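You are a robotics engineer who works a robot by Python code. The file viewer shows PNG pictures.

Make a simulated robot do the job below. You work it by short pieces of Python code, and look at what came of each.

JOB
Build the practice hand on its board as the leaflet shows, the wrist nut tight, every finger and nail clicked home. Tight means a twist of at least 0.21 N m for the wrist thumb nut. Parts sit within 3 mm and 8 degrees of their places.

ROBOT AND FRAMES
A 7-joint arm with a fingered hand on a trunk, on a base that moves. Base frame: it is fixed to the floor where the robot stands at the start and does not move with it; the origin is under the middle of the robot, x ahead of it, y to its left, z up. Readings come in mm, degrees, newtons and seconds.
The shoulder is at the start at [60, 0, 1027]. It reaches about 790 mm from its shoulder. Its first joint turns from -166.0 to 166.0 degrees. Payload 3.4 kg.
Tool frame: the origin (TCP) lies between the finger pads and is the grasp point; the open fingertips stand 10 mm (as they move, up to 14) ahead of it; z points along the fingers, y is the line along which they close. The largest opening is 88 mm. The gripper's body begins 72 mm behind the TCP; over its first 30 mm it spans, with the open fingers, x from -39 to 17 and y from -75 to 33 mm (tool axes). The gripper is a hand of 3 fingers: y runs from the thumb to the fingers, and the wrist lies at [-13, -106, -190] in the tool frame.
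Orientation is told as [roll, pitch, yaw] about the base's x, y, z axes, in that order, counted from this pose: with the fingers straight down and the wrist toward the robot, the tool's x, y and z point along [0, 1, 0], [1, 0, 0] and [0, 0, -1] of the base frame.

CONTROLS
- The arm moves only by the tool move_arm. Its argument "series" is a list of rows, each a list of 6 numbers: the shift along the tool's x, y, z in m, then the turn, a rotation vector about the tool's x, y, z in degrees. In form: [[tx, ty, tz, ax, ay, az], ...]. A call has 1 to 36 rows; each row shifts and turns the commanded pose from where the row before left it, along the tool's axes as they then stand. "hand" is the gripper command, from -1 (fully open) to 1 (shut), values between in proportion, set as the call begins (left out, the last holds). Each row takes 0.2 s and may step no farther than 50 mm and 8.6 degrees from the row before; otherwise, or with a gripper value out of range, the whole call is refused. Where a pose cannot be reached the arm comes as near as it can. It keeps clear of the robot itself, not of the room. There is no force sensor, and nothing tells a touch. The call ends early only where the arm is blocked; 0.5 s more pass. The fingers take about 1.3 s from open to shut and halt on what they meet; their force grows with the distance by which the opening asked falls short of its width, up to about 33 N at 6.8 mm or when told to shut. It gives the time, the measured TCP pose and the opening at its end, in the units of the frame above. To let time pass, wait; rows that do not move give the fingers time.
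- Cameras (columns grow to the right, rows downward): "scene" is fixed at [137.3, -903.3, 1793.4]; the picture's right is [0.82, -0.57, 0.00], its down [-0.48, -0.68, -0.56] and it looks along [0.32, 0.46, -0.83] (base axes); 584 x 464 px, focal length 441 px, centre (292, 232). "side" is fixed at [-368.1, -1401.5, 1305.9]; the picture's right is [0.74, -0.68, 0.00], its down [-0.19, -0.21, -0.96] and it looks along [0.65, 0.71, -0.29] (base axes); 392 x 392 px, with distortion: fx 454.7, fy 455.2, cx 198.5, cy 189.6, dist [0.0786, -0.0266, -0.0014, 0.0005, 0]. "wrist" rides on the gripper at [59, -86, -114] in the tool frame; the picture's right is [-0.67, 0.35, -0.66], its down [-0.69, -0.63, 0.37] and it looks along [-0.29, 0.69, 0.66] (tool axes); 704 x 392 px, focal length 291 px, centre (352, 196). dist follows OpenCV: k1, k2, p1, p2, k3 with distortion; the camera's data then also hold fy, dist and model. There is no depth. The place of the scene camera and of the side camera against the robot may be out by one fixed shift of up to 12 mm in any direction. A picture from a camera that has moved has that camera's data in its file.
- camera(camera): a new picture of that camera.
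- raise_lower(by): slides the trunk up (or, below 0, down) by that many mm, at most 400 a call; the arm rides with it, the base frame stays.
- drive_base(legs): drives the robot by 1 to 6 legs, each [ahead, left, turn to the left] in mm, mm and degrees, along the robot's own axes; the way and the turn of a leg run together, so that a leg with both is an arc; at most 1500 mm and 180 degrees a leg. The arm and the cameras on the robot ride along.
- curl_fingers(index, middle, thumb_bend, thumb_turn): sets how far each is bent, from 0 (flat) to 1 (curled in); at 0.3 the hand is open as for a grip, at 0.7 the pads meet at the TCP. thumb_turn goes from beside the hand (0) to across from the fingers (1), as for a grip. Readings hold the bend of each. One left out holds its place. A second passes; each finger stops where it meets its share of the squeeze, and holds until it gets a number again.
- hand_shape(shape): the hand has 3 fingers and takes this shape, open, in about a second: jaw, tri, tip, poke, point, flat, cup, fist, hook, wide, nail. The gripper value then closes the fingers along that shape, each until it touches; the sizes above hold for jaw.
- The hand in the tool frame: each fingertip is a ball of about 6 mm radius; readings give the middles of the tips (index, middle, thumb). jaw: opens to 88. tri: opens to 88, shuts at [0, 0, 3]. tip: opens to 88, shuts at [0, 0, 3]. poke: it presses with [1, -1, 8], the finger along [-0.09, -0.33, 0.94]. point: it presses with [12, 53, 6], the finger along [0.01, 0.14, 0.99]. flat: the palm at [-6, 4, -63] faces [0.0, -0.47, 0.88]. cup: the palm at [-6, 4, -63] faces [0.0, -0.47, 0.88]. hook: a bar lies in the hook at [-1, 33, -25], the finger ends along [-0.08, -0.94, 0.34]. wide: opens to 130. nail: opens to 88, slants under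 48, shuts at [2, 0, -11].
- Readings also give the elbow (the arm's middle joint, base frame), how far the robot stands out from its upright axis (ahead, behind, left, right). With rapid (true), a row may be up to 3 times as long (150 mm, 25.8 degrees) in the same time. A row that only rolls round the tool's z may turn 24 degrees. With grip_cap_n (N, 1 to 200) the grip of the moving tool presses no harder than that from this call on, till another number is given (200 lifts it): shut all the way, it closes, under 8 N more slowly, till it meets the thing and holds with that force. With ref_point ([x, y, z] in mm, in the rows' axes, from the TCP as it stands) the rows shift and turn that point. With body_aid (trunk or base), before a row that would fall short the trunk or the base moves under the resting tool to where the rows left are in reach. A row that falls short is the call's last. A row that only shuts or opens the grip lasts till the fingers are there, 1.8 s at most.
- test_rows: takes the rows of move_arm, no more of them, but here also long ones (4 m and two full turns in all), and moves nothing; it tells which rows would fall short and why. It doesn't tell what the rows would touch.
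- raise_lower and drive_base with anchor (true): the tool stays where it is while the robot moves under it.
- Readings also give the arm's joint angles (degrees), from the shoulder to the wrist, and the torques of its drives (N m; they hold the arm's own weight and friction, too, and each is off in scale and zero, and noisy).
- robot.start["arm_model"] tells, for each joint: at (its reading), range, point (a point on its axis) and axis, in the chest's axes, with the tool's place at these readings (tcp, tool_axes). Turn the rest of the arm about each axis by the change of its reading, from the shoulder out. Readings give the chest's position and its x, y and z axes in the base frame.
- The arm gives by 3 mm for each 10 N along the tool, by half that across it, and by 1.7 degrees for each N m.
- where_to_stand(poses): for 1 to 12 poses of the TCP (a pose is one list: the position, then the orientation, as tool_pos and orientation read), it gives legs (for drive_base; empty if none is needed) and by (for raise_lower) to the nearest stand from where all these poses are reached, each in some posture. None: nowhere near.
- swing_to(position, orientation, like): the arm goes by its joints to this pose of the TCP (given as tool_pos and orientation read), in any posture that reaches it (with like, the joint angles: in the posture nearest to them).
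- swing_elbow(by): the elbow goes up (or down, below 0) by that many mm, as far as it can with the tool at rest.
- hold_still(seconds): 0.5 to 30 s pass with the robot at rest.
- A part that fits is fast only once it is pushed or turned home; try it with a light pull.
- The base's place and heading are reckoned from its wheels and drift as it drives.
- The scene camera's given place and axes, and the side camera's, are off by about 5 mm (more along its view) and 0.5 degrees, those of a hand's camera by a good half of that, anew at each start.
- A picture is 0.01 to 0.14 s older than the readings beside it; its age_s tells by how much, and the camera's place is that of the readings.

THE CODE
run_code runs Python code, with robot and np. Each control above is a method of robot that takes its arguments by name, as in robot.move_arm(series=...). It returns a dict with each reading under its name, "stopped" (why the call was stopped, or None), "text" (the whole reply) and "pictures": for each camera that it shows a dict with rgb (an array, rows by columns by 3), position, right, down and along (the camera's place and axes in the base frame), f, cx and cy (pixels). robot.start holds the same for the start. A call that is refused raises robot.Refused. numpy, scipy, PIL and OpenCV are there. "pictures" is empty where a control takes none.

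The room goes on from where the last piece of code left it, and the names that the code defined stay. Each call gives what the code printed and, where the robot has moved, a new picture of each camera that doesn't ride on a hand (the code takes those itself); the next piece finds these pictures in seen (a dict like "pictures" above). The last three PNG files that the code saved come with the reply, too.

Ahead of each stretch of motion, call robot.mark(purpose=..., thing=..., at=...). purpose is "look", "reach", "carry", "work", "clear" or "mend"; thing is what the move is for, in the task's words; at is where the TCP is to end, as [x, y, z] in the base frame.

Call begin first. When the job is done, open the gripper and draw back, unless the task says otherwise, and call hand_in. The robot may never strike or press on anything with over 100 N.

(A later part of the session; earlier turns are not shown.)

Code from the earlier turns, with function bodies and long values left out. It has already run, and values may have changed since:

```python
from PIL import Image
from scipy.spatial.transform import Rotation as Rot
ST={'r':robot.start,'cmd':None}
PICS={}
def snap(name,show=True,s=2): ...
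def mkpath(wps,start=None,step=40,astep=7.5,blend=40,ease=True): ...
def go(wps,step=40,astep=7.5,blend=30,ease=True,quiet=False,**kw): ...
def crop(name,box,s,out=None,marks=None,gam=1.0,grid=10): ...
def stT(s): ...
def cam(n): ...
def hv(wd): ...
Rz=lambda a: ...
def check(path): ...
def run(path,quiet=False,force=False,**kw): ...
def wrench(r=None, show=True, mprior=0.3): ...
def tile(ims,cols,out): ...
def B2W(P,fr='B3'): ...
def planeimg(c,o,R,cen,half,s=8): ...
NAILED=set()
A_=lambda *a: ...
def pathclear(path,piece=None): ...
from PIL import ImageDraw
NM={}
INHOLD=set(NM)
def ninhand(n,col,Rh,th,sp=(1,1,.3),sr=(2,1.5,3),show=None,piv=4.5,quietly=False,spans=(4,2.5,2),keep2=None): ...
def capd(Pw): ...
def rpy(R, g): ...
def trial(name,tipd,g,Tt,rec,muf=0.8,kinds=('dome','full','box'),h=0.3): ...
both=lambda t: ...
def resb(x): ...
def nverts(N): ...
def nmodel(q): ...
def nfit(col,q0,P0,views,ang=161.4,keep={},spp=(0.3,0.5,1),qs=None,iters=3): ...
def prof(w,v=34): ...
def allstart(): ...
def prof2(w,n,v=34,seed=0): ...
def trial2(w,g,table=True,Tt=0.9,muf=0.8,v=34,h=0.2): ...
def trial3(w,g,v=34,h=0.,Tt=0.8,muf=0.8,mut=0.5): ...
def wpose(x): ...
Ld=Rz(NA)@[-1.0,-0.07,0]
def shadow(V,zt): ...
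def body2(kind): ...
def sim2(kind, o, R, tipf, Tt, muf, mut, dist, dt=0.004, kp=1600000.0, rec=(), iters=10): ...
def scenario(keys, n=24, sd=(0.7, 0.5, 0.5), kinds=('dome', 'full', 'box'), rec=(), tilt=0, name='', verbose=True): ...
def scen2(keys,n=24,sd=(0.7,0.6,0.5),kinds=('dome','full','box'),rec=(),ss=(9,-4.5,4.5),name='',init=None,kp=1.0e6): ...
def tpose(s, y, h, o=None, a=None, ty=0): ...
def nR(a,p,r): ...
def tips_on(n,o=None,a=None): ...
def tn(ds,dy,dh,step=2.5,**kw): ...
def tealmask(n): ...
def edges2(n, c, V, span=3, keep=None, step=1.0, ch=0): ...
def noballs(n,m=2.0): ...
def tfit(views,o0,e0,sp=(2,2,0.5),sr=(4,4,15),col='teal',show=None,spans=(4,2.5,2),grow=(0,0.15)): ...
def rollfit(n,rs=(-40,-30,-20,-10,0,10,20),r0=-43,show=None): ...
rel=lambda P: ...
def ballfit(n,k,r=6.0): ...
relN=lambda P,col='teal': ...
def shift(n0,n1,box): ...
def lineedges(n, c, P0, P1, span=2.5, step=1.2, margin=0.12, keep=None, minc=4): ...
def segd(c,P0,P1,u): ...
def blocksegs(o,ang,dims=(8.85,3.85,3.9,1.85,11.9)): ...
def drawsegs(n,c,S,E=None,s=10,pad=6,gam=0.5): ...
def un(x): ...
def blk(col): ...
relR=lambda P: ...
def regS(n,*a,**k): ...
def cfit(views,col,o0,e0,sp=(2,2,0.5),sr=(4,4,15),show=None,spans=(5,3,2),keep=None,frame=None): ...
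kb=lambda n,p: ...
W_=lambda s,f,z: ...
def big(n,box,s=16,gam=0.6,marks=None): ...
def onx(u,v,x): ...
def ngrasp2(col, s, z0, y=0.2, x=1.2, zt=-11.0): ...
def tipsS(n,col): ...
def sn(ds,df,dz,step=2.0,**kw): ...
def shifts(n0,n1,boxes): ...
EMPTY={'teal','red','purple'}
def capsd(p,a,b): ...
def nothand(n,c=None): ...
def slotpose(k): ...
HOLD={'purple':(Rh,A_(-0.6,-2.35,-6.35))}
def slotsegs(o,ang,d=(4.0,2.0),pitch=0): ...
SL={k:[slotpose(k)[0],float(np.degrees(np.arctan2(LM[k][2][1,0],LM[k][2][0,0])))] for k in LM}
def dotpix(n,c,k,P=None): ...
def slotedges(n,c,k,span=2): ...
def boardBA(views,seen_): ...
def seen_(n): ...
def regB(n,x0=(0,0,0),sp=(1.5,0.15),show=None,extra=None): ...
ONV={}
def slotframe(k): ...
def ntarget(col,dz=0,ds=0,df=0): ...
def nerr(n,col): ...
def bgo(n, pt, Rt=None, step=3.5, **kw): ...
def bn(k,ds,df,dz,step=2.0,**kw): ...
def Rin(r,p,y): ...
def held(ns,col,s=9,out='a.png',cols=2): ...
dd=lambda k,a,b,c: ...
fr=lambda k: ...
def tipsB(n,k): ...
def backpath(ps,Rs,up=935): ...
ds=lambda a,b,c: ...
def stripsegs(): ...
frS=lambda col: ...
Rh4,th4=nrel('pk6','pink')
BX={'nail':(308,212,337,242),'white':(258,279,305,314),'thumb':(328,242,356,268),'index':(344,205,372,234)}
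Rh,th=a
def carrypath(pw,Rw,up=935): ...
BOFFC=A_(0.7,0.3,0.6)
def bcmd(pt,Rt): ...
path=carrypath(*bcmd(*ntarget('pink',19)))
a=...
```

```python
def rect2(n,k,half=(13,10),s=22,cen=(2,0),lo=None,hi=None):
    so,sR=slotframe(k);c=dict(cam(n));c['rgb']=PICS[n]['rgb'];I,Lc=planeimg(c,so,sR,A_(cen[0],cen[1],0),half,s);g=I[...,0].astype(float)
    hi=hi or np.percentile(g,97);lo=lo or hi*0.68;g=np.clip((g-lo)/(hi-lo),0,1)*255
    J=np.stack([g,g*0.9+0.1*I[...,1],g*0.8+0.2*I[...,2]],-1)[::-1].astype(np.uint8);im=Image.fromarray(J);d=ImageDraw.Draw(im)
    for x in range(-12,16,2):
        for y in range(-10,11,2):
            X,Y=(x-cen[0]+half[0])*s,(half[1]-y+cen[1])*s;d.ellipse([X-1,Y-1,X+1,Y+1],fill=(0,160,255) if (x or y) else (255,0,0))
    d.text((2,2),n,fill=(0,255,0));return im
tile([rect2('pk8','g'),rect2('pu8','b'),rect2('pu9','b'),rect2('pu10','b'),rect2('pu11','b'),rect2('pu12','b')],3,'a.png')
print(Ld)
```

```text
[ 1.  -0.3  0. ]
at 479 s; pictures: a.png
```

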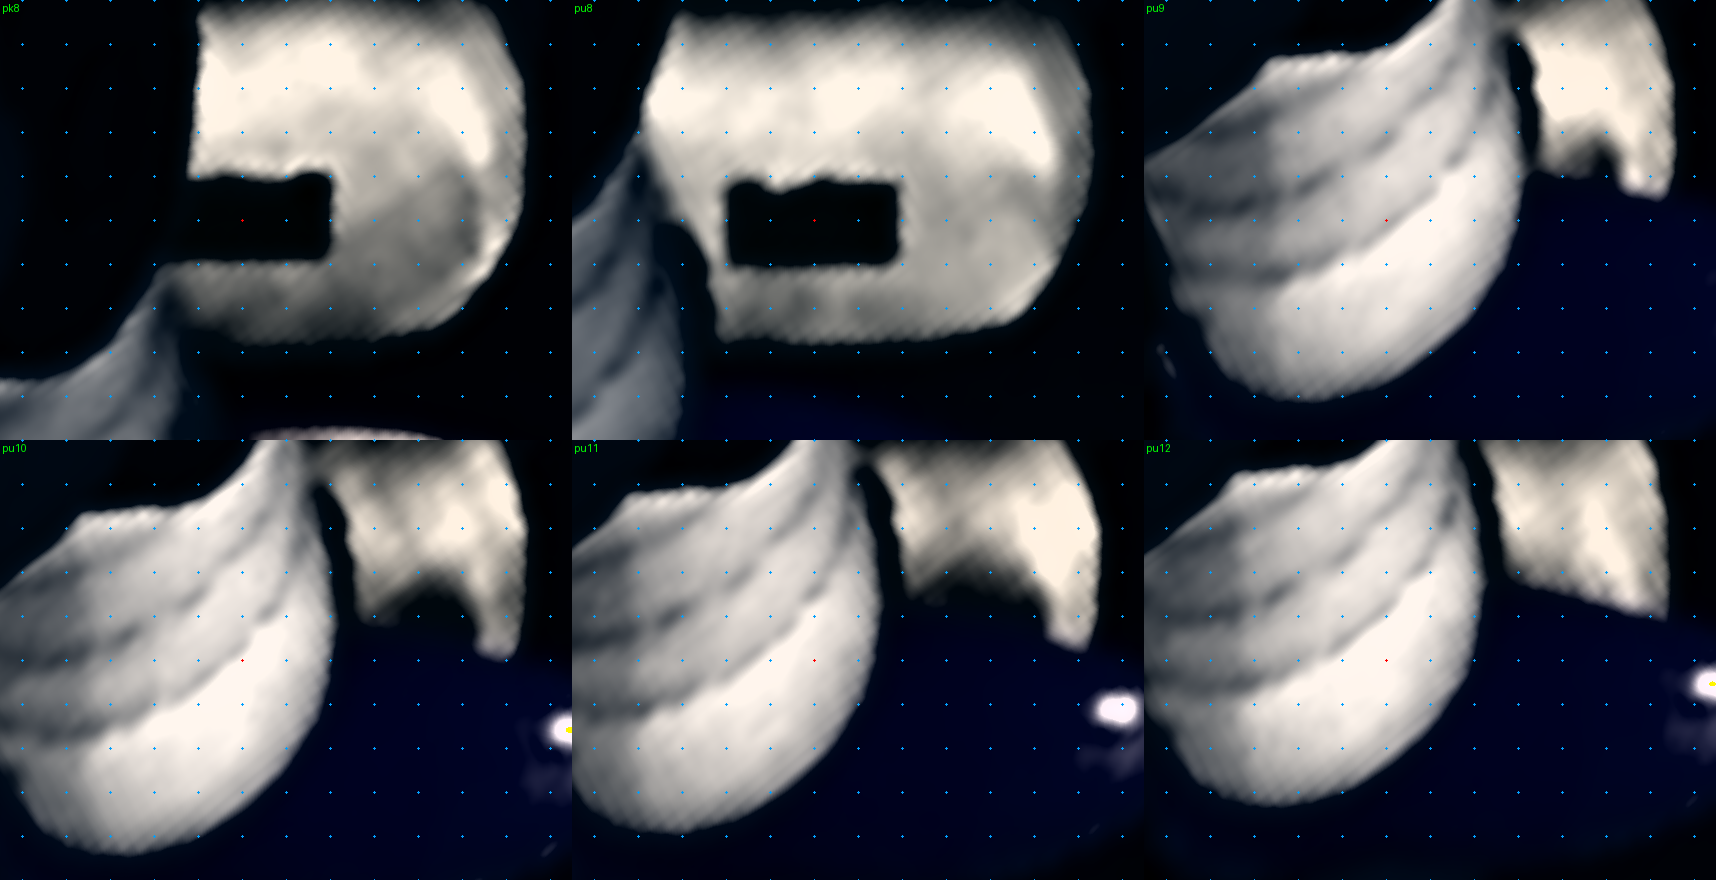

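```python
a=ninhand('pk8','pink',Rin(0,1.5,4.5),A_(-0.3,-1.9,-6.6),sp=(1,1,.1),sr=(3,2,4),show='b.png',keep2=lambda p:not(333<p[0]<356 and p[1]<241))
HOLD['pink']=(a[0],a[1]+A_(0.2,-0.85,0))
pc,Rc=bcmd(*ntarget('pink',7.3));p,R=ST['cmd'];print(pc-p)
go([(pc,Rc)],step=4,blend=2,astep=2)
snap('pk9',False);regB('pk9');e=nerr('pk9','pink');wrench();print(ST['r']['fingertips'])
BX={'nail':(305,214,330,238),'thumb':(330,240,356,264),'index':(342,210,368,236)}
shifts('pk8','pk9',BX)
crop('pk9',(270,190,420,385),5,'a.png',gam=0.8)
```

```text
pk8 nail in hand dx [-0.14 -0.35  0.    0.54  0.61  2.82 -0.05] N 49 rms 0.14 origin [-0.39 -1.33 -6.65] rpy [0.63 2.1  7.33]
[  0.1  -1.4 -10.7]
t 480.7 pos [429.5, 62.7, 819.6] ori [2.1, -0.2, 75.1] w 0.4 stop None | cmd [430.8  61.2 819.6] [ 2.2 -0.4 74.8]
   q [-42.5, 48.4, 22.7, 83.3, -7.0, 15.9, -15.4] tq [0.23, -12.26, 2.08, -4.75, 0.05, -0.42, -0.05] chest [113.9, -450.9, 1022.5]
pk9 regB [-0.09  0.62 -1.04 -0.18 -0.07 -0.26] sd [0.26 0.14 0.31] tp [423.55  67.06 818.77] slots {'y': 8} dots {'y': [0.1, 0.2]} {'purple': 35} med 0.09
pk9 tab root vs slot (s,far,up) [0.65 1.93 7.04] rpy [0.31 0.14 0.05]
   F [ 0.3 -0.5  0.6] Mz 0.05 +- 0.08 resid [ 0.64 -0.41  0.32  0.19 -0.05 -0.09 -0.05]
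[[2.7, 3.8, -11.1], [-6.8, -3.3, -43.9], [1.7, -8.9, -11.8]]
pk8 pk9 {'nail': (array([0.2, 0.6]), 0.998), 'thumb': (array([0.1, 0.3]), 0.99), 'index': (array([-0.2,  2. ]), 0.944)}
at 481 s; pictures: scene, side, b.png, a.png
```

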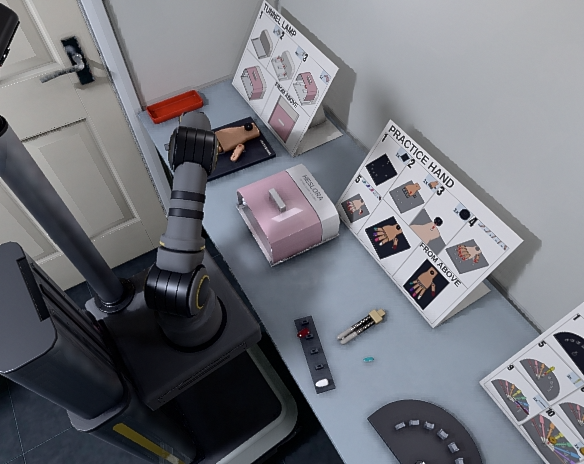

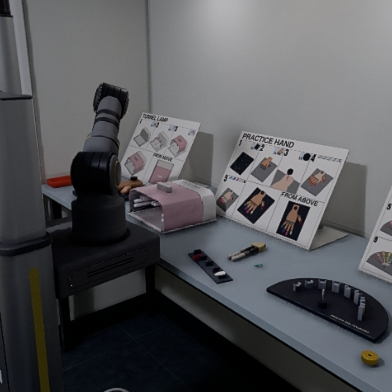

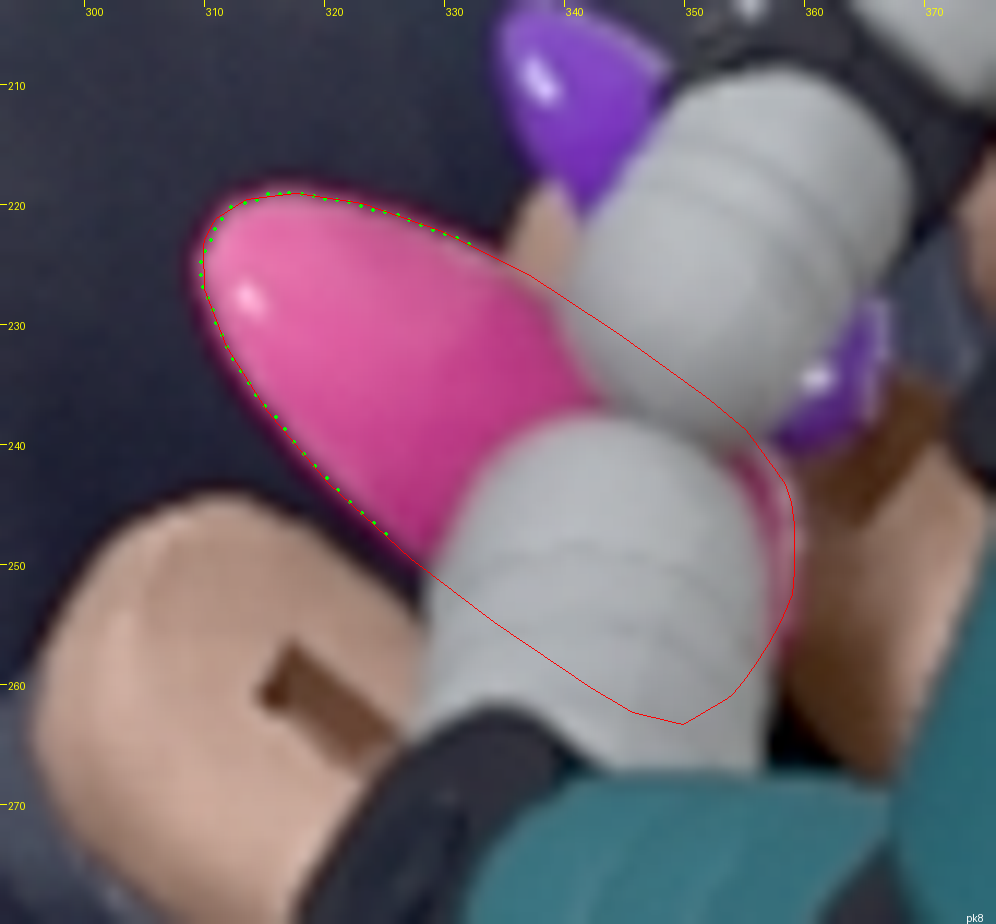

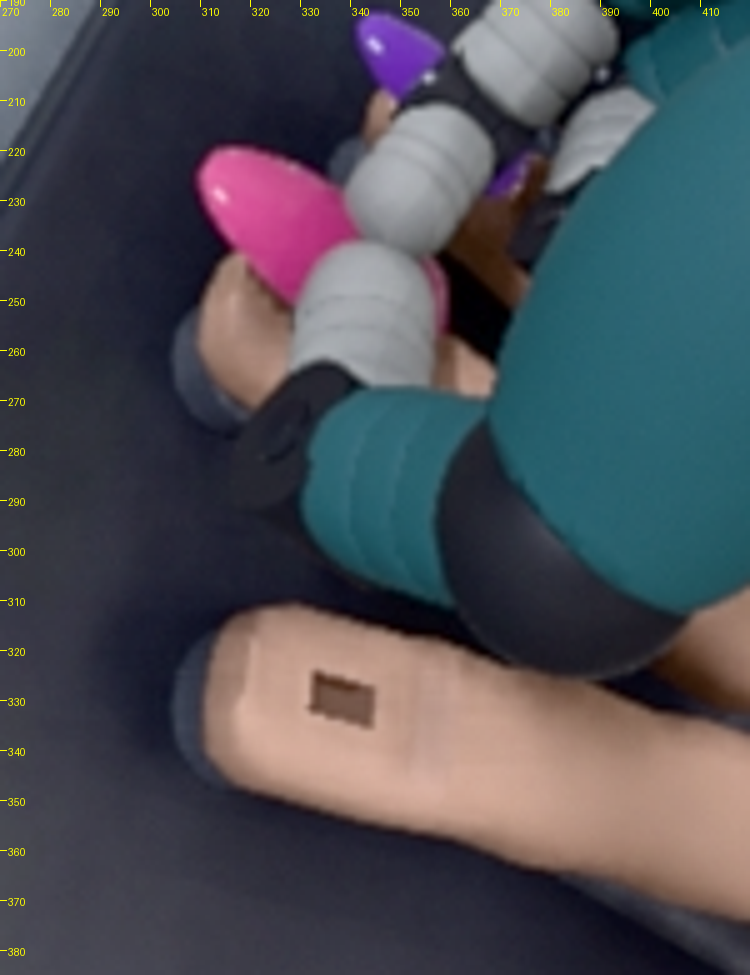

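```python
HOLD['pink']=(a[0],a[1]+A_(0.2,-1.15,0))
bn('g',-0.4,-1.1,-1.6)
snap('pk10',False);regB('pk10');e=nerr('pk10','pink');wrench();print(ST['r']['fingertips'])
shifts('pk9','pk10',BX)
```

```text
t 481.7 pos [429.9, 59.7, 816.7] ori [2.1, -0.2, 75.1] w 0.4 stop None | cmd [431.  60. 818.] [ 2.2 -0.4 74.8]
   q [-42.1, 48.4, 22.8, 83.8, -7.0, 15.5, -15.6] tq [0.15, -12.1, 2.09, -4.74, 0.08, -0.43, -0.04] chest [113.9, -450.9, 1022.5]
pk10 regB [ 0.16  1.56 -1.44 -0.1   0.01 -0.15] sd [0.28 0.16 0.35] tp [424.36  65.25 816.  ] slots {'y': 8} dots {} {'purple': 37} med 0.07
pk10 tab root vs slot (s,far,up) [-0.28 -0.11  4.28] rpy [0.26 0.07 0.17]
   F [ 0.3 -0.2  0.4] Mz 0.04 +- 0.08 resid [ 0.56 -0.27  0.31  0.18 -0.02 -0.1  -0.04]
[[2.7, 3.8, -11.1], [-6.8, -3.3, -43.9], [1.7, -8.9, -11.8]]
pk9 pk10 {'nail': (array([0. , 0.1]), 0.999), 'thumb': (array([ 0., -0.]), 0.994), 'index': (array([0.3, 0. ]), 0.99)}
at 482 s; pictures: scene, side
```

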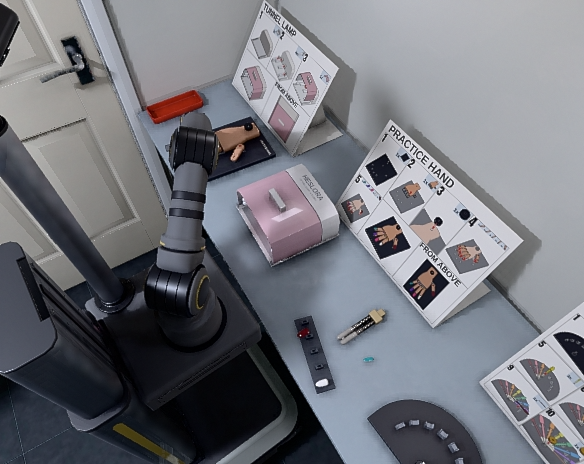

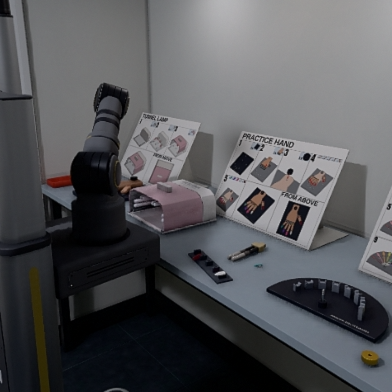

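```python
p,R=ST['cmd']
run([(p+dd('g',0.1,0.1,z),R) for z in (-0.7,-1.4,-2.0)])
snap('pk11',False);regB('pk11');e=nerr('pk11','pink');wrench();print(ST['r']['fingertips'])
shifts('pk10','pk11',BX)
tile([crop(n,(295,200,380,290),8,gam=0.8) for n in ['pk10','pk11']],2,'a.png')
```

```text
t 482.6 pos [428.5, 59.2, 815.3] ori [2.1, -0.2, 75.1] w 0.4 stop None | cmd [430.9  60.1 816. ] [ 2.2 -0.4 74.8]
   q [-42.2, 48.6, 22.8, 83.8, -7.1, 15.3, -15.6] tq [-0.62, -12.23, 1.6, -4.62, 0.05, -0.42, 0.02] chest [113.8, -450.9, 1022.5]
pk11 regB [ 1.57  1.15 -1.35 -0.13  0.   -0.13] sd [0.29 0.17 0.36] tp [424.52  65.12 814.34] slots {'y': 8} dots {} {'purple': 34} med 0.07
pk11 tab root vs slot (s,far,up) [-0.45 -0.22  2.61] rpy [0.24 0.06 0.19]
   F [-0.   0.2 -0.2] Mz -0.05 +- 0.08 resid [-0.21 -0.39 -0.17  0.29 -0.04 -0.09  0.02]
[[2.7, 3.8, -11.1], [-6.8, -3.3, -43.9], [1.7, -8.9, -11.8]]
pk10 pk11 {'nail': (array([-0., -0.]), 1.0), 'thumb': (array([ 0.1, -0. ]), 0.994), 'index': (array([0.1, 0. ]), 0.99)}
at 483 s; pictures: scene, side, a.png
```

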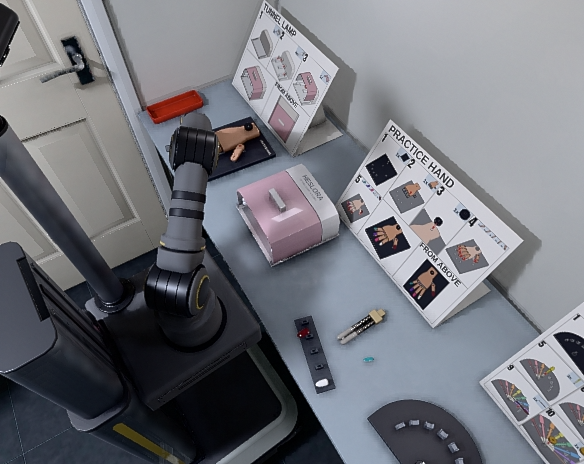

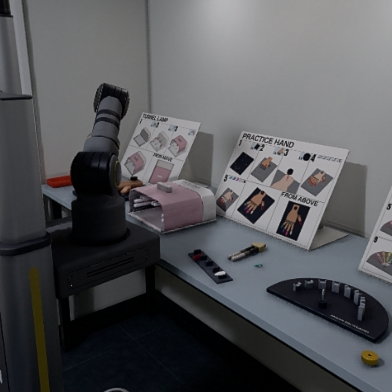

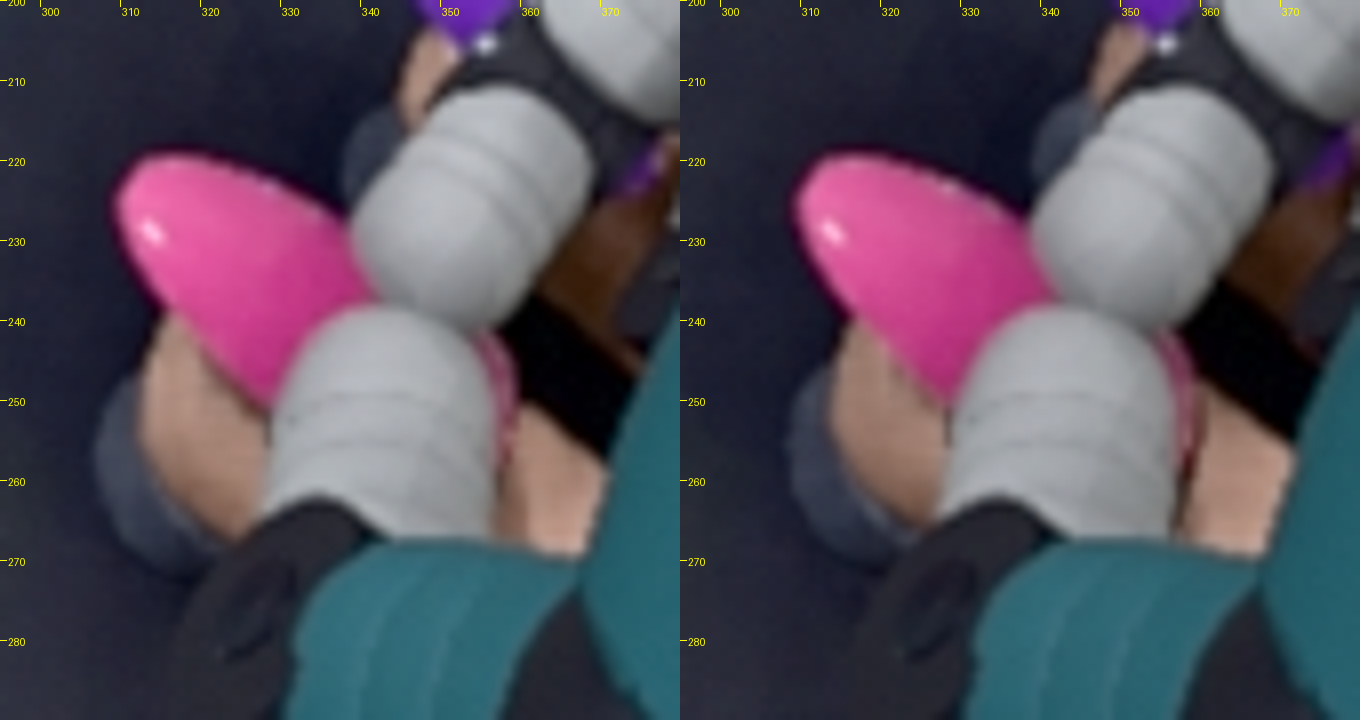

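```python
p,R=ST['cmd']
run([(p+dd('g',0.3,0.2,z),R) for z in (-0.7,-1.4,-2.1)])
snap('pk12',False);regB('pk12');e=nerr('pk12','pink');wrench();print(ST['r']['fingertips']);tipsB('pk12','g')
shifts('pk11','pk12',BX)
tile([crop(n,(295,200,380,290),8,gam=0.8) for n in ['pk11','pk12']],2,'a.png')
```

```text
t 483.4 pos [431.0, 60.0, 814.8] ori [2.1, -0.2, 75.1] w 0.4 stop None | cmd [430.7  60.4 813.9] [ 2.2 -0.4 74.8]
   q [-42.2, 49.0, 22.8, 83.4, -7.1, 15.3, -15.7] tq [-0.25, -11.42, 1.78, -5.01, -0.01, -0.26, -0.06] chest [113.8, -451.0, 1022.5]
pk12 regB [-0.28  1.29 -1.65 -0.1   0.01 -0.15] sd [0.29 0.17 0.35] tp [424.83  65.69 813.29] slots {'y': 8} dots {} {'purple': 36} med 0.09
pk12 tab root vs slot (s,far,up) [-0.71  0.37  1.56] rpy [0.27 0.12 0.16]
   F [ 0.3 -0.  -0.4] Mz 0.06 +- 0.08 resid [ 0.16  0.47 -0.   -0.1  -0.1   0.08 -0.06]
[[2.7, 3.8, -11.1], [-6.8, -3.3, -43.9], [1.7, -8.9, -11.8]]
pk12 tips (s,far,up) [[1.2, 6.9, 6.1], [1.8, -5.8, 6.8]]
pk11 pk12 {'nail': (array([ 0., -0.]), 1.0), 'thumb': (array([ 0.1, -0.1]), 0.994), 'index': (array([0. , 0.1]), 0.997)}
at 483 s; pictures: scene, side, a.png
```

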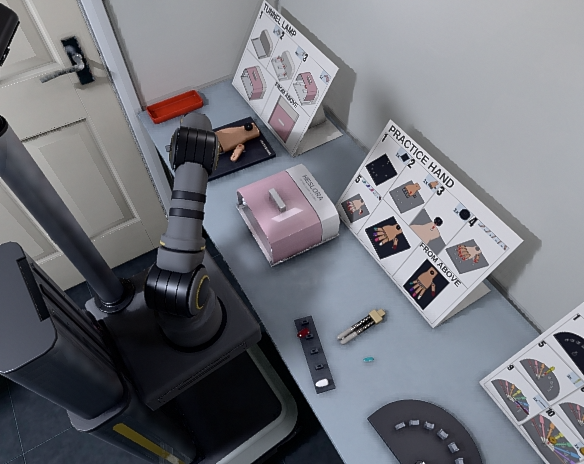

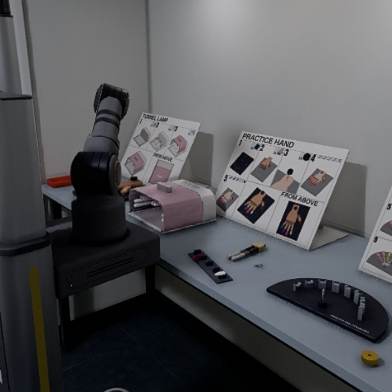

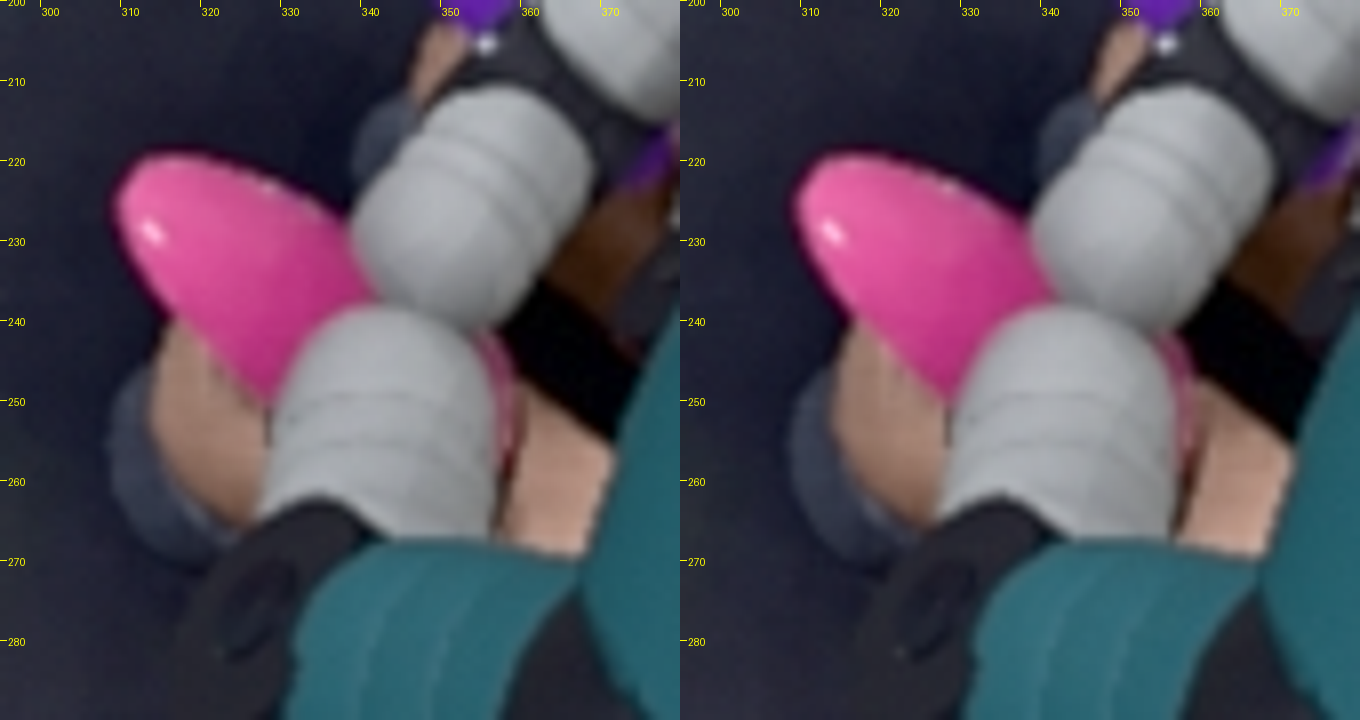

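```python
p,R=ST['cmd']
run([(p+dd('g',0.3,-0.1,z),R) for z in (-0.8,-1.6)])
snap('pk13',False);regB('pk13');e=nerr('pk13','pink');wrench();print(ST['r']['fingertips']);tipsB('pk13','g')
shifts('pk12','pk13',BX);shifts('pk12','pk13',{'finger':(306,243,326,272),'y':(300,305,370,360)})
tile([crop(n,(295,200,380,290),8,gam=0.8) for n in ['pk12','pk13']],2,'a.png')
```

```text
t 484.2 pos [430.0, 60.4, 813.1] ori [2.0, -0.2, 75.0] w 1.3 stop None | cmd [430.4  60.3 812.3] [ 2.2 -0.4 74.8]
   q [-42.3, 48.9, 22.7, 83.6, -7.1, 15.0, -15.6] tq [0.03, -10.28, 1.76, -3.81, 0.0, 0.29, -0.09] chest [114.0, -450.7, 1022.5]
pk13 regB [ 0.61  0.73 -1.08 -0.13  0.   -0.11] sd [0.29 0.17 0.35] tp [424.14  65.76 812.37] slots {'y': 8} dots {} {'purple': 34} med 0.09
pk13 tab root vs slot (s,far,up) [-0.01  0.38  0.64] rpy [0.21 0.12 0.16]
   F [-0.8 -2.2 -1.4] Mz 0.09 +- 0.08 resid [ 0.44  1.63 -0.02  1.09 -0.09  0.64 -0.09]
[[2.7, 3.8, -11.1], [-6.8, -3.3, -43.9], [1.7, -8.9, -11.8]]
pk13 tips (s,far,up) [[1.9, 6.9, 5.2], [2.5, -5.8, 5.8]]
pk12 pk13 {'nail': (array([0.3, 0.3]), 0.998), 'thumb': (array([0.8, 0.1]), 0.992), 'index': (array([ 0.3, -0.3]), 0.993)}
pk12 pk13 {'finger': (array([1.7, 0.3]), 0.992), 'y': (array([2.6, 0.7]), 0.997)}
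at 484 s; pictures: scene, side, a.png
```

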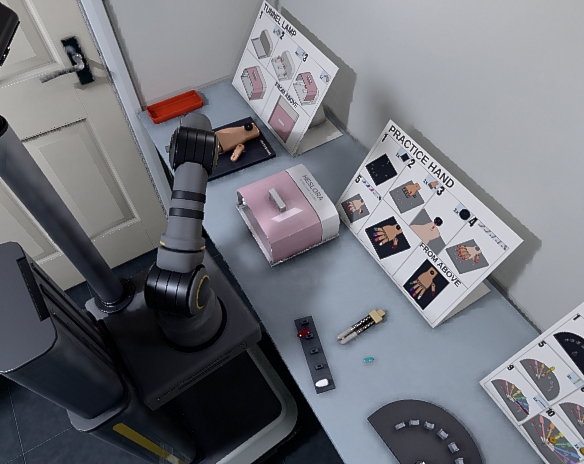

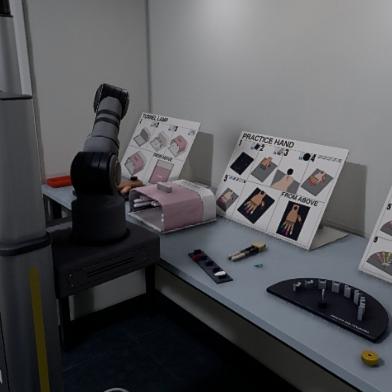

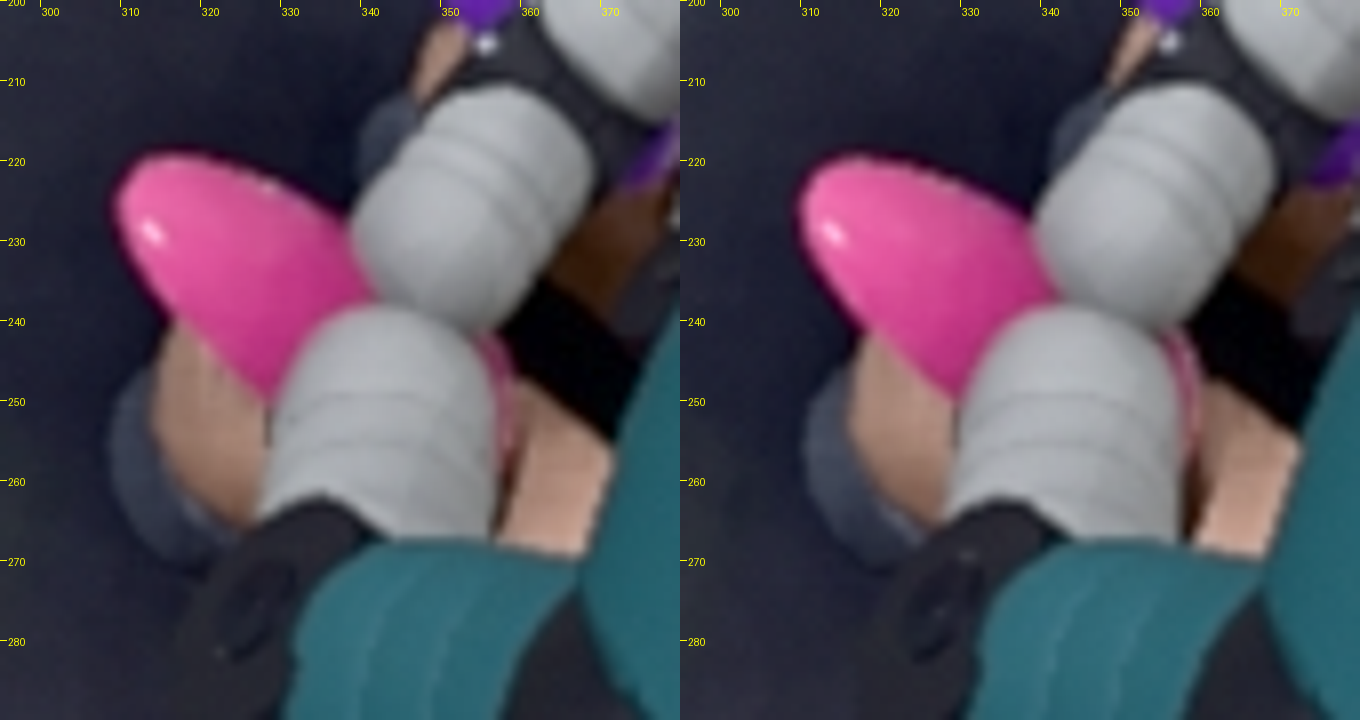

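```python
robot.mark(purpose='work',thing='pink nail',at=[float(x) for x in B2W(ntarget('pink',3,-1,3.2)[0])])
p,R=ST['cmd']
run([(p+dd('g',a_,b_,z),R) for a_,b_,z in [(0,0,0.5),(0,0,0.6),(0,-0.3,0.6),(0,-0.8,0.6),(0,-1.2,0.8)]],hand=hv(18),grip_cap_n=20)
snap('pk14',False);regB('pk14');print(ST['r']['fingertips']);tipsB('pk14','g')
so,sR=slotframe('g');o14=cfit(['pk14'],'pink',so+sR@[-0.2,-0.9,0],(SL['g'][1],0,0),sp=(1,1,0.3),sr=(3,3,5),show='b.png',frame=fr('g'))
```

```text
t 486.4 pos [431.1, 58.7, 812.8] ori [2.1, -0.3, 75.1] w 18.8 stop None | cmd [430.2  59.1 813.1] [ 2.2 -0.4 74.8]
   q [-41.9, 49.0, 22.9, 84.0, -7.2, 14.8, -15.8] tq [0.08, -12.24, 2.15, -4.61, 0.06, -0.36, -0.06] chest [113.9, -451.0, 1022.5]
pk14 regB [-0.61  0.31 -0.2  -0.11 -0.   -0.12] sd [0.62 1.03 1.02] tp [424.12  63.35 811.47] slots {} dots {} {'purple': 34} med 0.12
[[2.2, 14.6, -10.6], [-6.6, -2.8, -40.5], [2.1, -15.3, -11.7]]
pk14 tips (s,far,up) [[-0.1, 15.2, 3.8], [3.5, -14.5, 4.8]]
['pk14'] pink o [423.31  62.76 818.09] [ 0.68 -0.16 -0.28] ypr [177.94  -3.5    0.74] sd [0.25 0.26 0.36 1.21 1.28 1.75] grow -0.20 [(93, 0.39)]
at 486 s; pictures: scene, side
```

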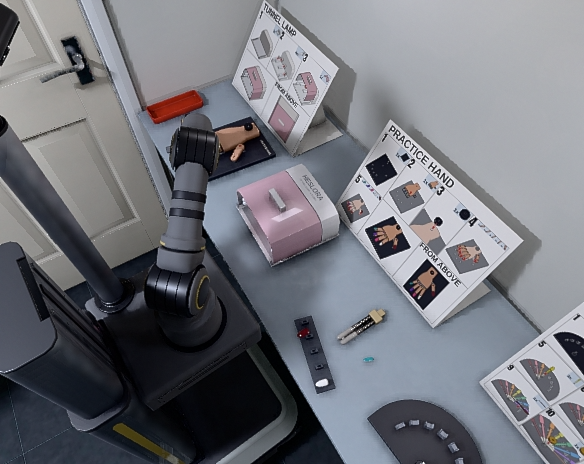

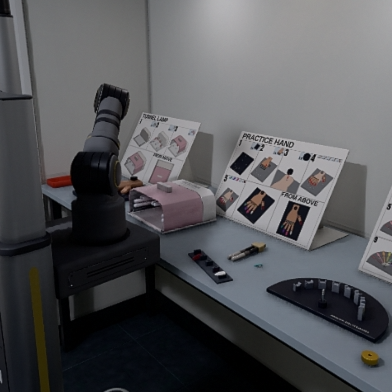

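```python
crop('pk14',(280,190,410,370),6,'a.png',gam=0.8)
```

```text
at 486 s; pictures: a.png
```

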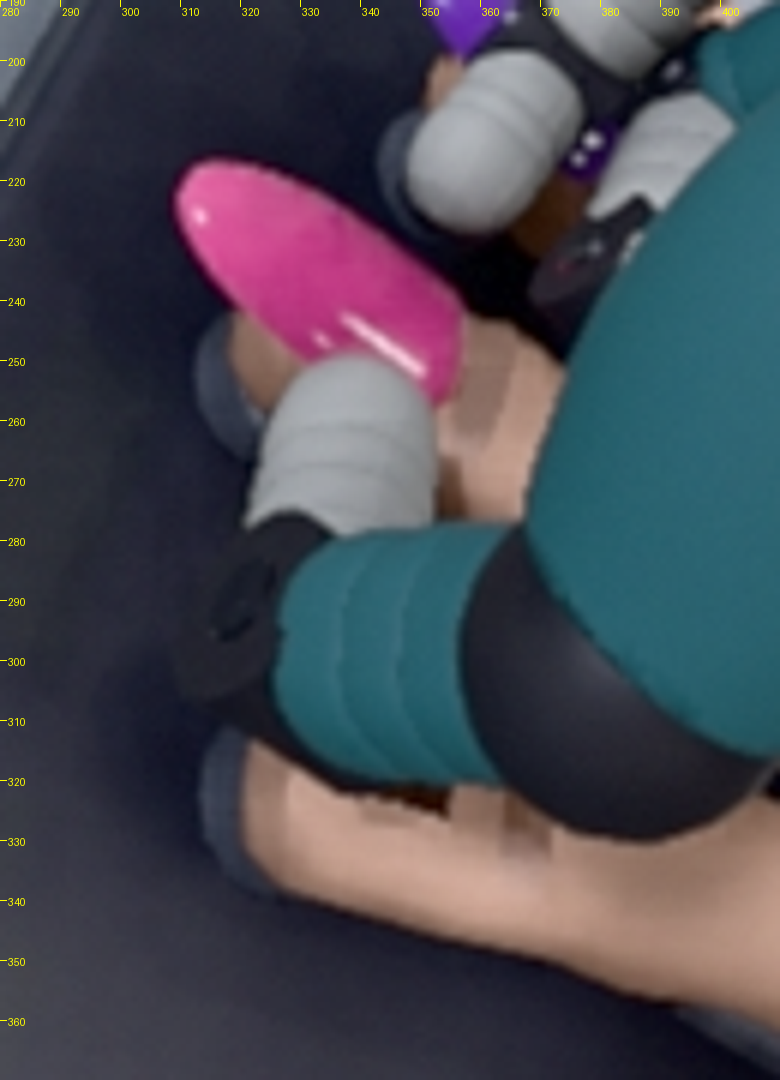

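```python
p,R=ST['cmd']
run([(p+dd('g',a_,b_,z),R) for a_,b_,z in [(0,0,2.5),(0,0,6.5),(-0.3,0.6,9.5)]])
run([(p+dd('g',a_,b_,z),R) for a_,b_,z in [(-0.8,1.8,10),(-1.3,3.2,9.8),(-1.5,3.8,8.5),(-1.5,3.8,6),(-1.5,3.8,3.5),(-1.5,3.8,1.2),(-1.5,3.8,-1),(-1.5,3.8,-2.8)]],hand=hv(2.5))
snap('pk15',False);regB('pk15');wrench();print(ST['r']['fingertips']);tipsB('pk15','g')
o15=cfit(['pk15'],'pink',so+sR@[-0.2,-0.9,0],(SL['g'][1],0,0),sp=(1,1,0.3),sr=(3,3,5),frame=fr('g'))
crop('pk15',(280,190,410,370),6,'a.png',gam=0.8)
```

```text
t 487.4 pos [428.8, 59.3, 822.4] ori [2.1, -0.4, 75.1] w 18.8 stop None | cmd [430.6  59.7 822.6] [ 2.2 -0.4 74.8]
   q [-41.9, 47.7, 23.0, 83.9, -7.0, 16.0, -15.5] tq [-0.56, -11.3, 1.88, -5.1, 0.04, -0.27, -0.01] chest [113.9, -450.9, 1022.5]
t 489.5 pos [431.4, 63.4, 813.6] ori [1.9, -0.4, 75.0] w 4.0 stop None | cmd [432.2  62.7 810.3] [ 2.2 -0.4 74.8]
   q [-42.5, 49.7, 22.6, 82.3, -7.2, 15.5, -15.6] tq [-0.07, -7.69, 0.06, -2.58, -0.19, 0.32, -0.09] chest [113.6, -449.9, 1023.5]
pk15 regB [ 0.27  1.06 -0.6  -0.12  0.01 -0.1 ] sd [0.28 0.16 0.34] tp [425.69  68.51 812.91] slots {'y': 8} dots {} {'purple': 33} med 0.10
   F [ 1.1  0.5 -8.4] Mz -0.01 +- 0.08 resid [ 0.34  4.38 -1.69  2.32 -0.28  0.67 -0.09]
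[[2.8, 8.4, -10.0], [-8.8, -2.8, -39.3], [1.9, -6.4, -12.7]]
pk15 tips (s,far,up) [[0.2, 14.4, 4.7], [1.1, -0.4, 7.3]]
['pk15'] pink o [424.08  63.26 818.29] [-0.04  0.41 -0.08] ypr [176.49  -0.09   2.3 ] sd [0.33 0.24 0.3  1.82 2.15 1.44] grow -0.03 [(63, 0.28)]
at 489 s; pictures: scene, side, a.png
```

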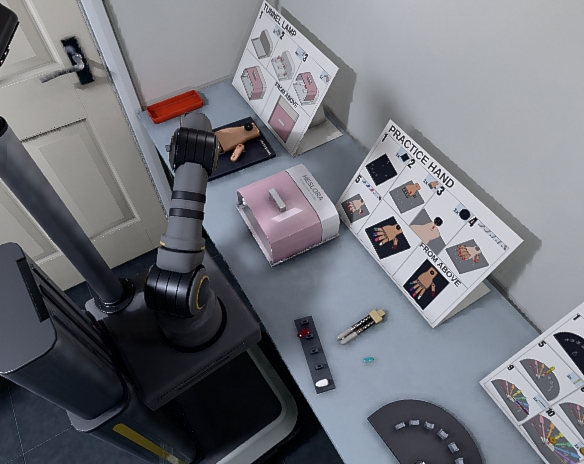

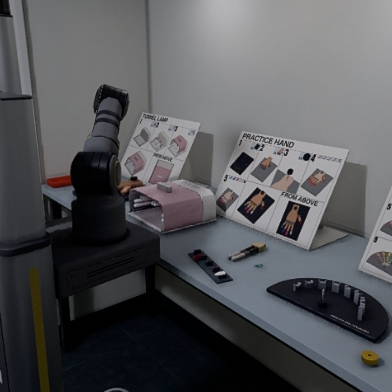

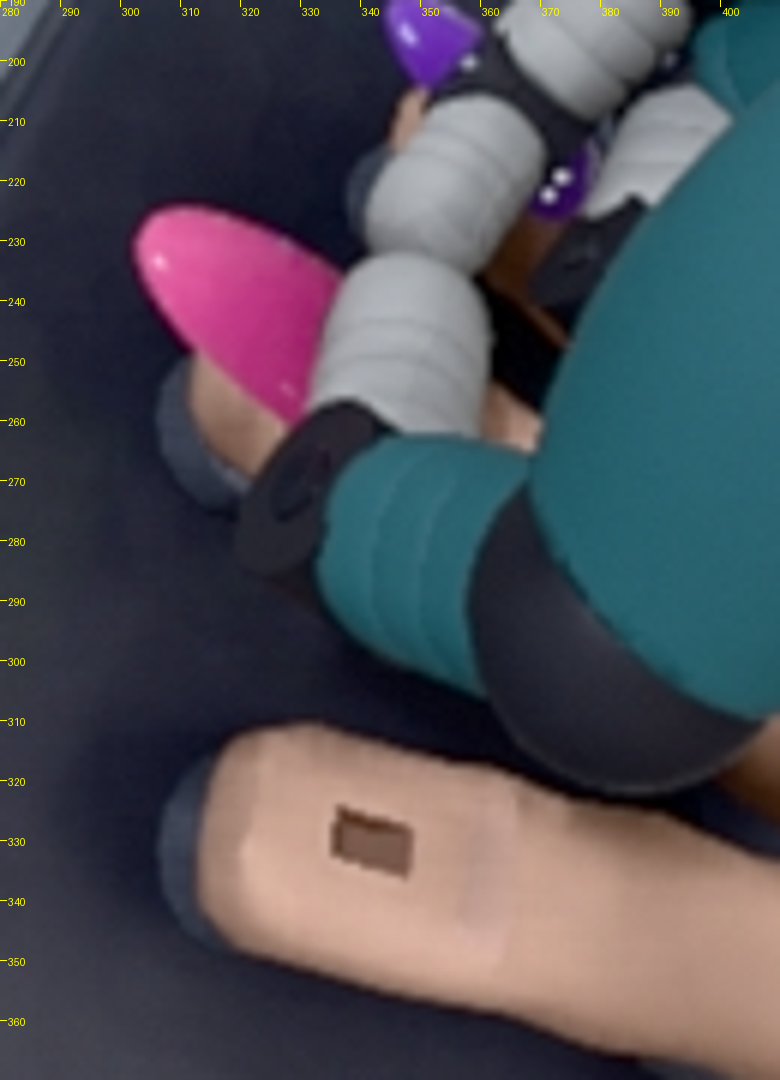

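```python
p,R=ST['cmd']
run([(p+dd('g',0,-0.3,z),R) for z in (-1.6,-3.2)])
snap('pk16',False);regB('pk16');wrench();print(ST['r']['fingertips']);tipsB('pk16','g')
o16=cfit(['pk16'],'pink',so+sR@[-0.2,-0.9,0],(SL['g'][1],0,0),sp=(1,1,0.3),sr=(3,3,5),frame=fr('g'))
shifts('pk15','pk16',{'nail':(298,220,326,245),'finger':(308,250,322,272),'y':(300,305,370,360)})
```

```text
t 490.5 pos [431.0, 63.4, 813.8] ori [1.9, -0.6, 75.0] w 4.0 stop None | cmd [432.2  62.4 807.1] [ 2.2 -0.4 74.8]
   q [-42.6, 49.7, 22.5, 82.4, -7.3, 15.2, -15.5] tq [0.03, -4.5, -0.88, 0.32, -0.29, 1.19, -0.15] chest [113.4, -450.3, 1023.5]
pk16 regB [ 0.4   0.96 -0.76 -0.13  0.   -0.1 ] sd [0.28 0.16 0.35] tp [425.29  68.6  812.96] slots {'y': 8} dots {} {'purple': 31} med 0.04
   F [  0.2  -1.2 -14.1] Mz -0.01 +- 0.08 resid [ 0.44  7.64 -2.6   5.19 -0.38  1.55 -0.15]
[[2.8, 8.4, -10.0], [-8.8, -2.8, -39.3], [1.9, -6.4, -12.7]]
pk16 tips (s,far,up) [[0.6, 14.4, 4.8], [1.5, -0.4, 7.3]]
['pk16'] pink o [424.04  63.18 818.28] [-0.01  0.32 -0.08] ypr [176.73  -0.56   2.03] sd [0.34 0.25 0.3  1.85 2.15 1.43] grow -0.02 [(61, 0.36)]
pk15 pk16 {'nail': (array([0.6, 0.6]), 0.998), 'finger': (array([0.3, 0.4]), 0.994), 'y': (array([0.7, 0.4]), 0.999)}
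at 490 s; pictures: scene, side
```

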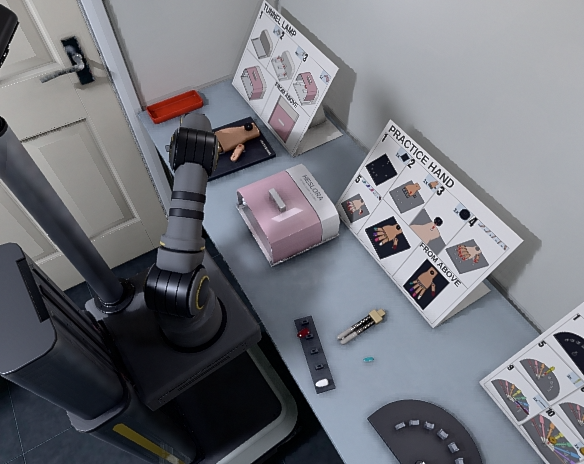

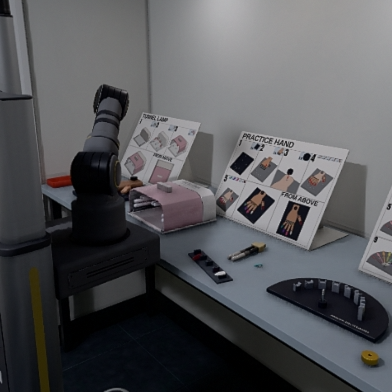

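```python
NAILED.add('g');ONV['pink']=nverts(NM['pink'][0])@nR(*o15[1]).T+o15[0]
SC=A_(-0.5,-1.7,-0.6)      # command minus place in the strip's frame
def backpath(ps,Rs,up=935,unload=7):
    p,R=ST['cmd'];Rm=Rot.from_matrix([R,Rs]).mean().as_matrix();p1=p+[0,0,unload+8]
    return [(p+[0,0,unload*0.7],R),(p1,R)]+mkpath([(p1+[0,0,12],R),(p1+[10,-45,48],R),(A_(465,-150,up),Rm),(A_(462,-330,up+6),Rm),(A_(440,-480,up-8),Rs),(ps+[12,35,45],Rs),(ps+[0,0,18],Rs),(ps+[0,0,8],Rs)],start=(p1,R),step=42,blend=40)+[(ps+[0,0,z],Rs) for z in (5,2.5,1,0)]
gp,gR=ngrasp2('white',1.5,3.4,y=-1.5);gR=Rz(-0.5)@gR
path=backpath(gp+SC+[0,0,13],gR);print(len(path),check(path)[0],pathclear(path[4:-7]))
robot.mark(purpose='reach',thing='white nail',at=[float(x) for x in gp+SC])
run(path,hand=hv(21),grip_cap_n=20)
snap('wh0',False);regS('wh0',blocks=['pink','teal','red'],x0=A_(-1.5,1.6,-0.3),sp=(1.2,0.3),show='b.png');tipsS('wh0','white')
crop('wh0',(230,130,430,340),4,'a.png',gam=0.8)
```

```text
29 True [((30, 'tips', 'lamp'), [458.0, -353.0, 939.0]), ((33, 'tips', 'lamp'), [462.0, -312.0, 940.0]), ((34, 'tips', 'lamp'), [463.0, -271.0, 939.0])]
t 497.6 pos [345.5, -712.1, 802.5] ori [0.0, 0.1, 71.1] w 21.8 stop None | cmd [ 342.6 -712.7  802.8] [ 0.   0.  70.7]
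   q [117.0, 57.3, 61.0, 107.2, -22.0, 68.3, -117.1] tq [0.02, -8.85, 4.21, -2.18, 0.27, 0.31, -0.05] chest [114.8, -452.5, 1023.3]
wh0 regS [-0.36  1.49 -0.5   0.05  0.05  0.6 ] tp [ 344.35 -710.53  802.2 ] {'white': (72, 0.15)} block 40 0.35
wh0 tips (s,far,up) [[1.0, 18.8, 13.7], [1.6, -14.3, 15.9]] nominal centre [ 0.4  2.5 15.2] w 21.8
at 498 s; pictures: scene, side, b.png, a.png
```

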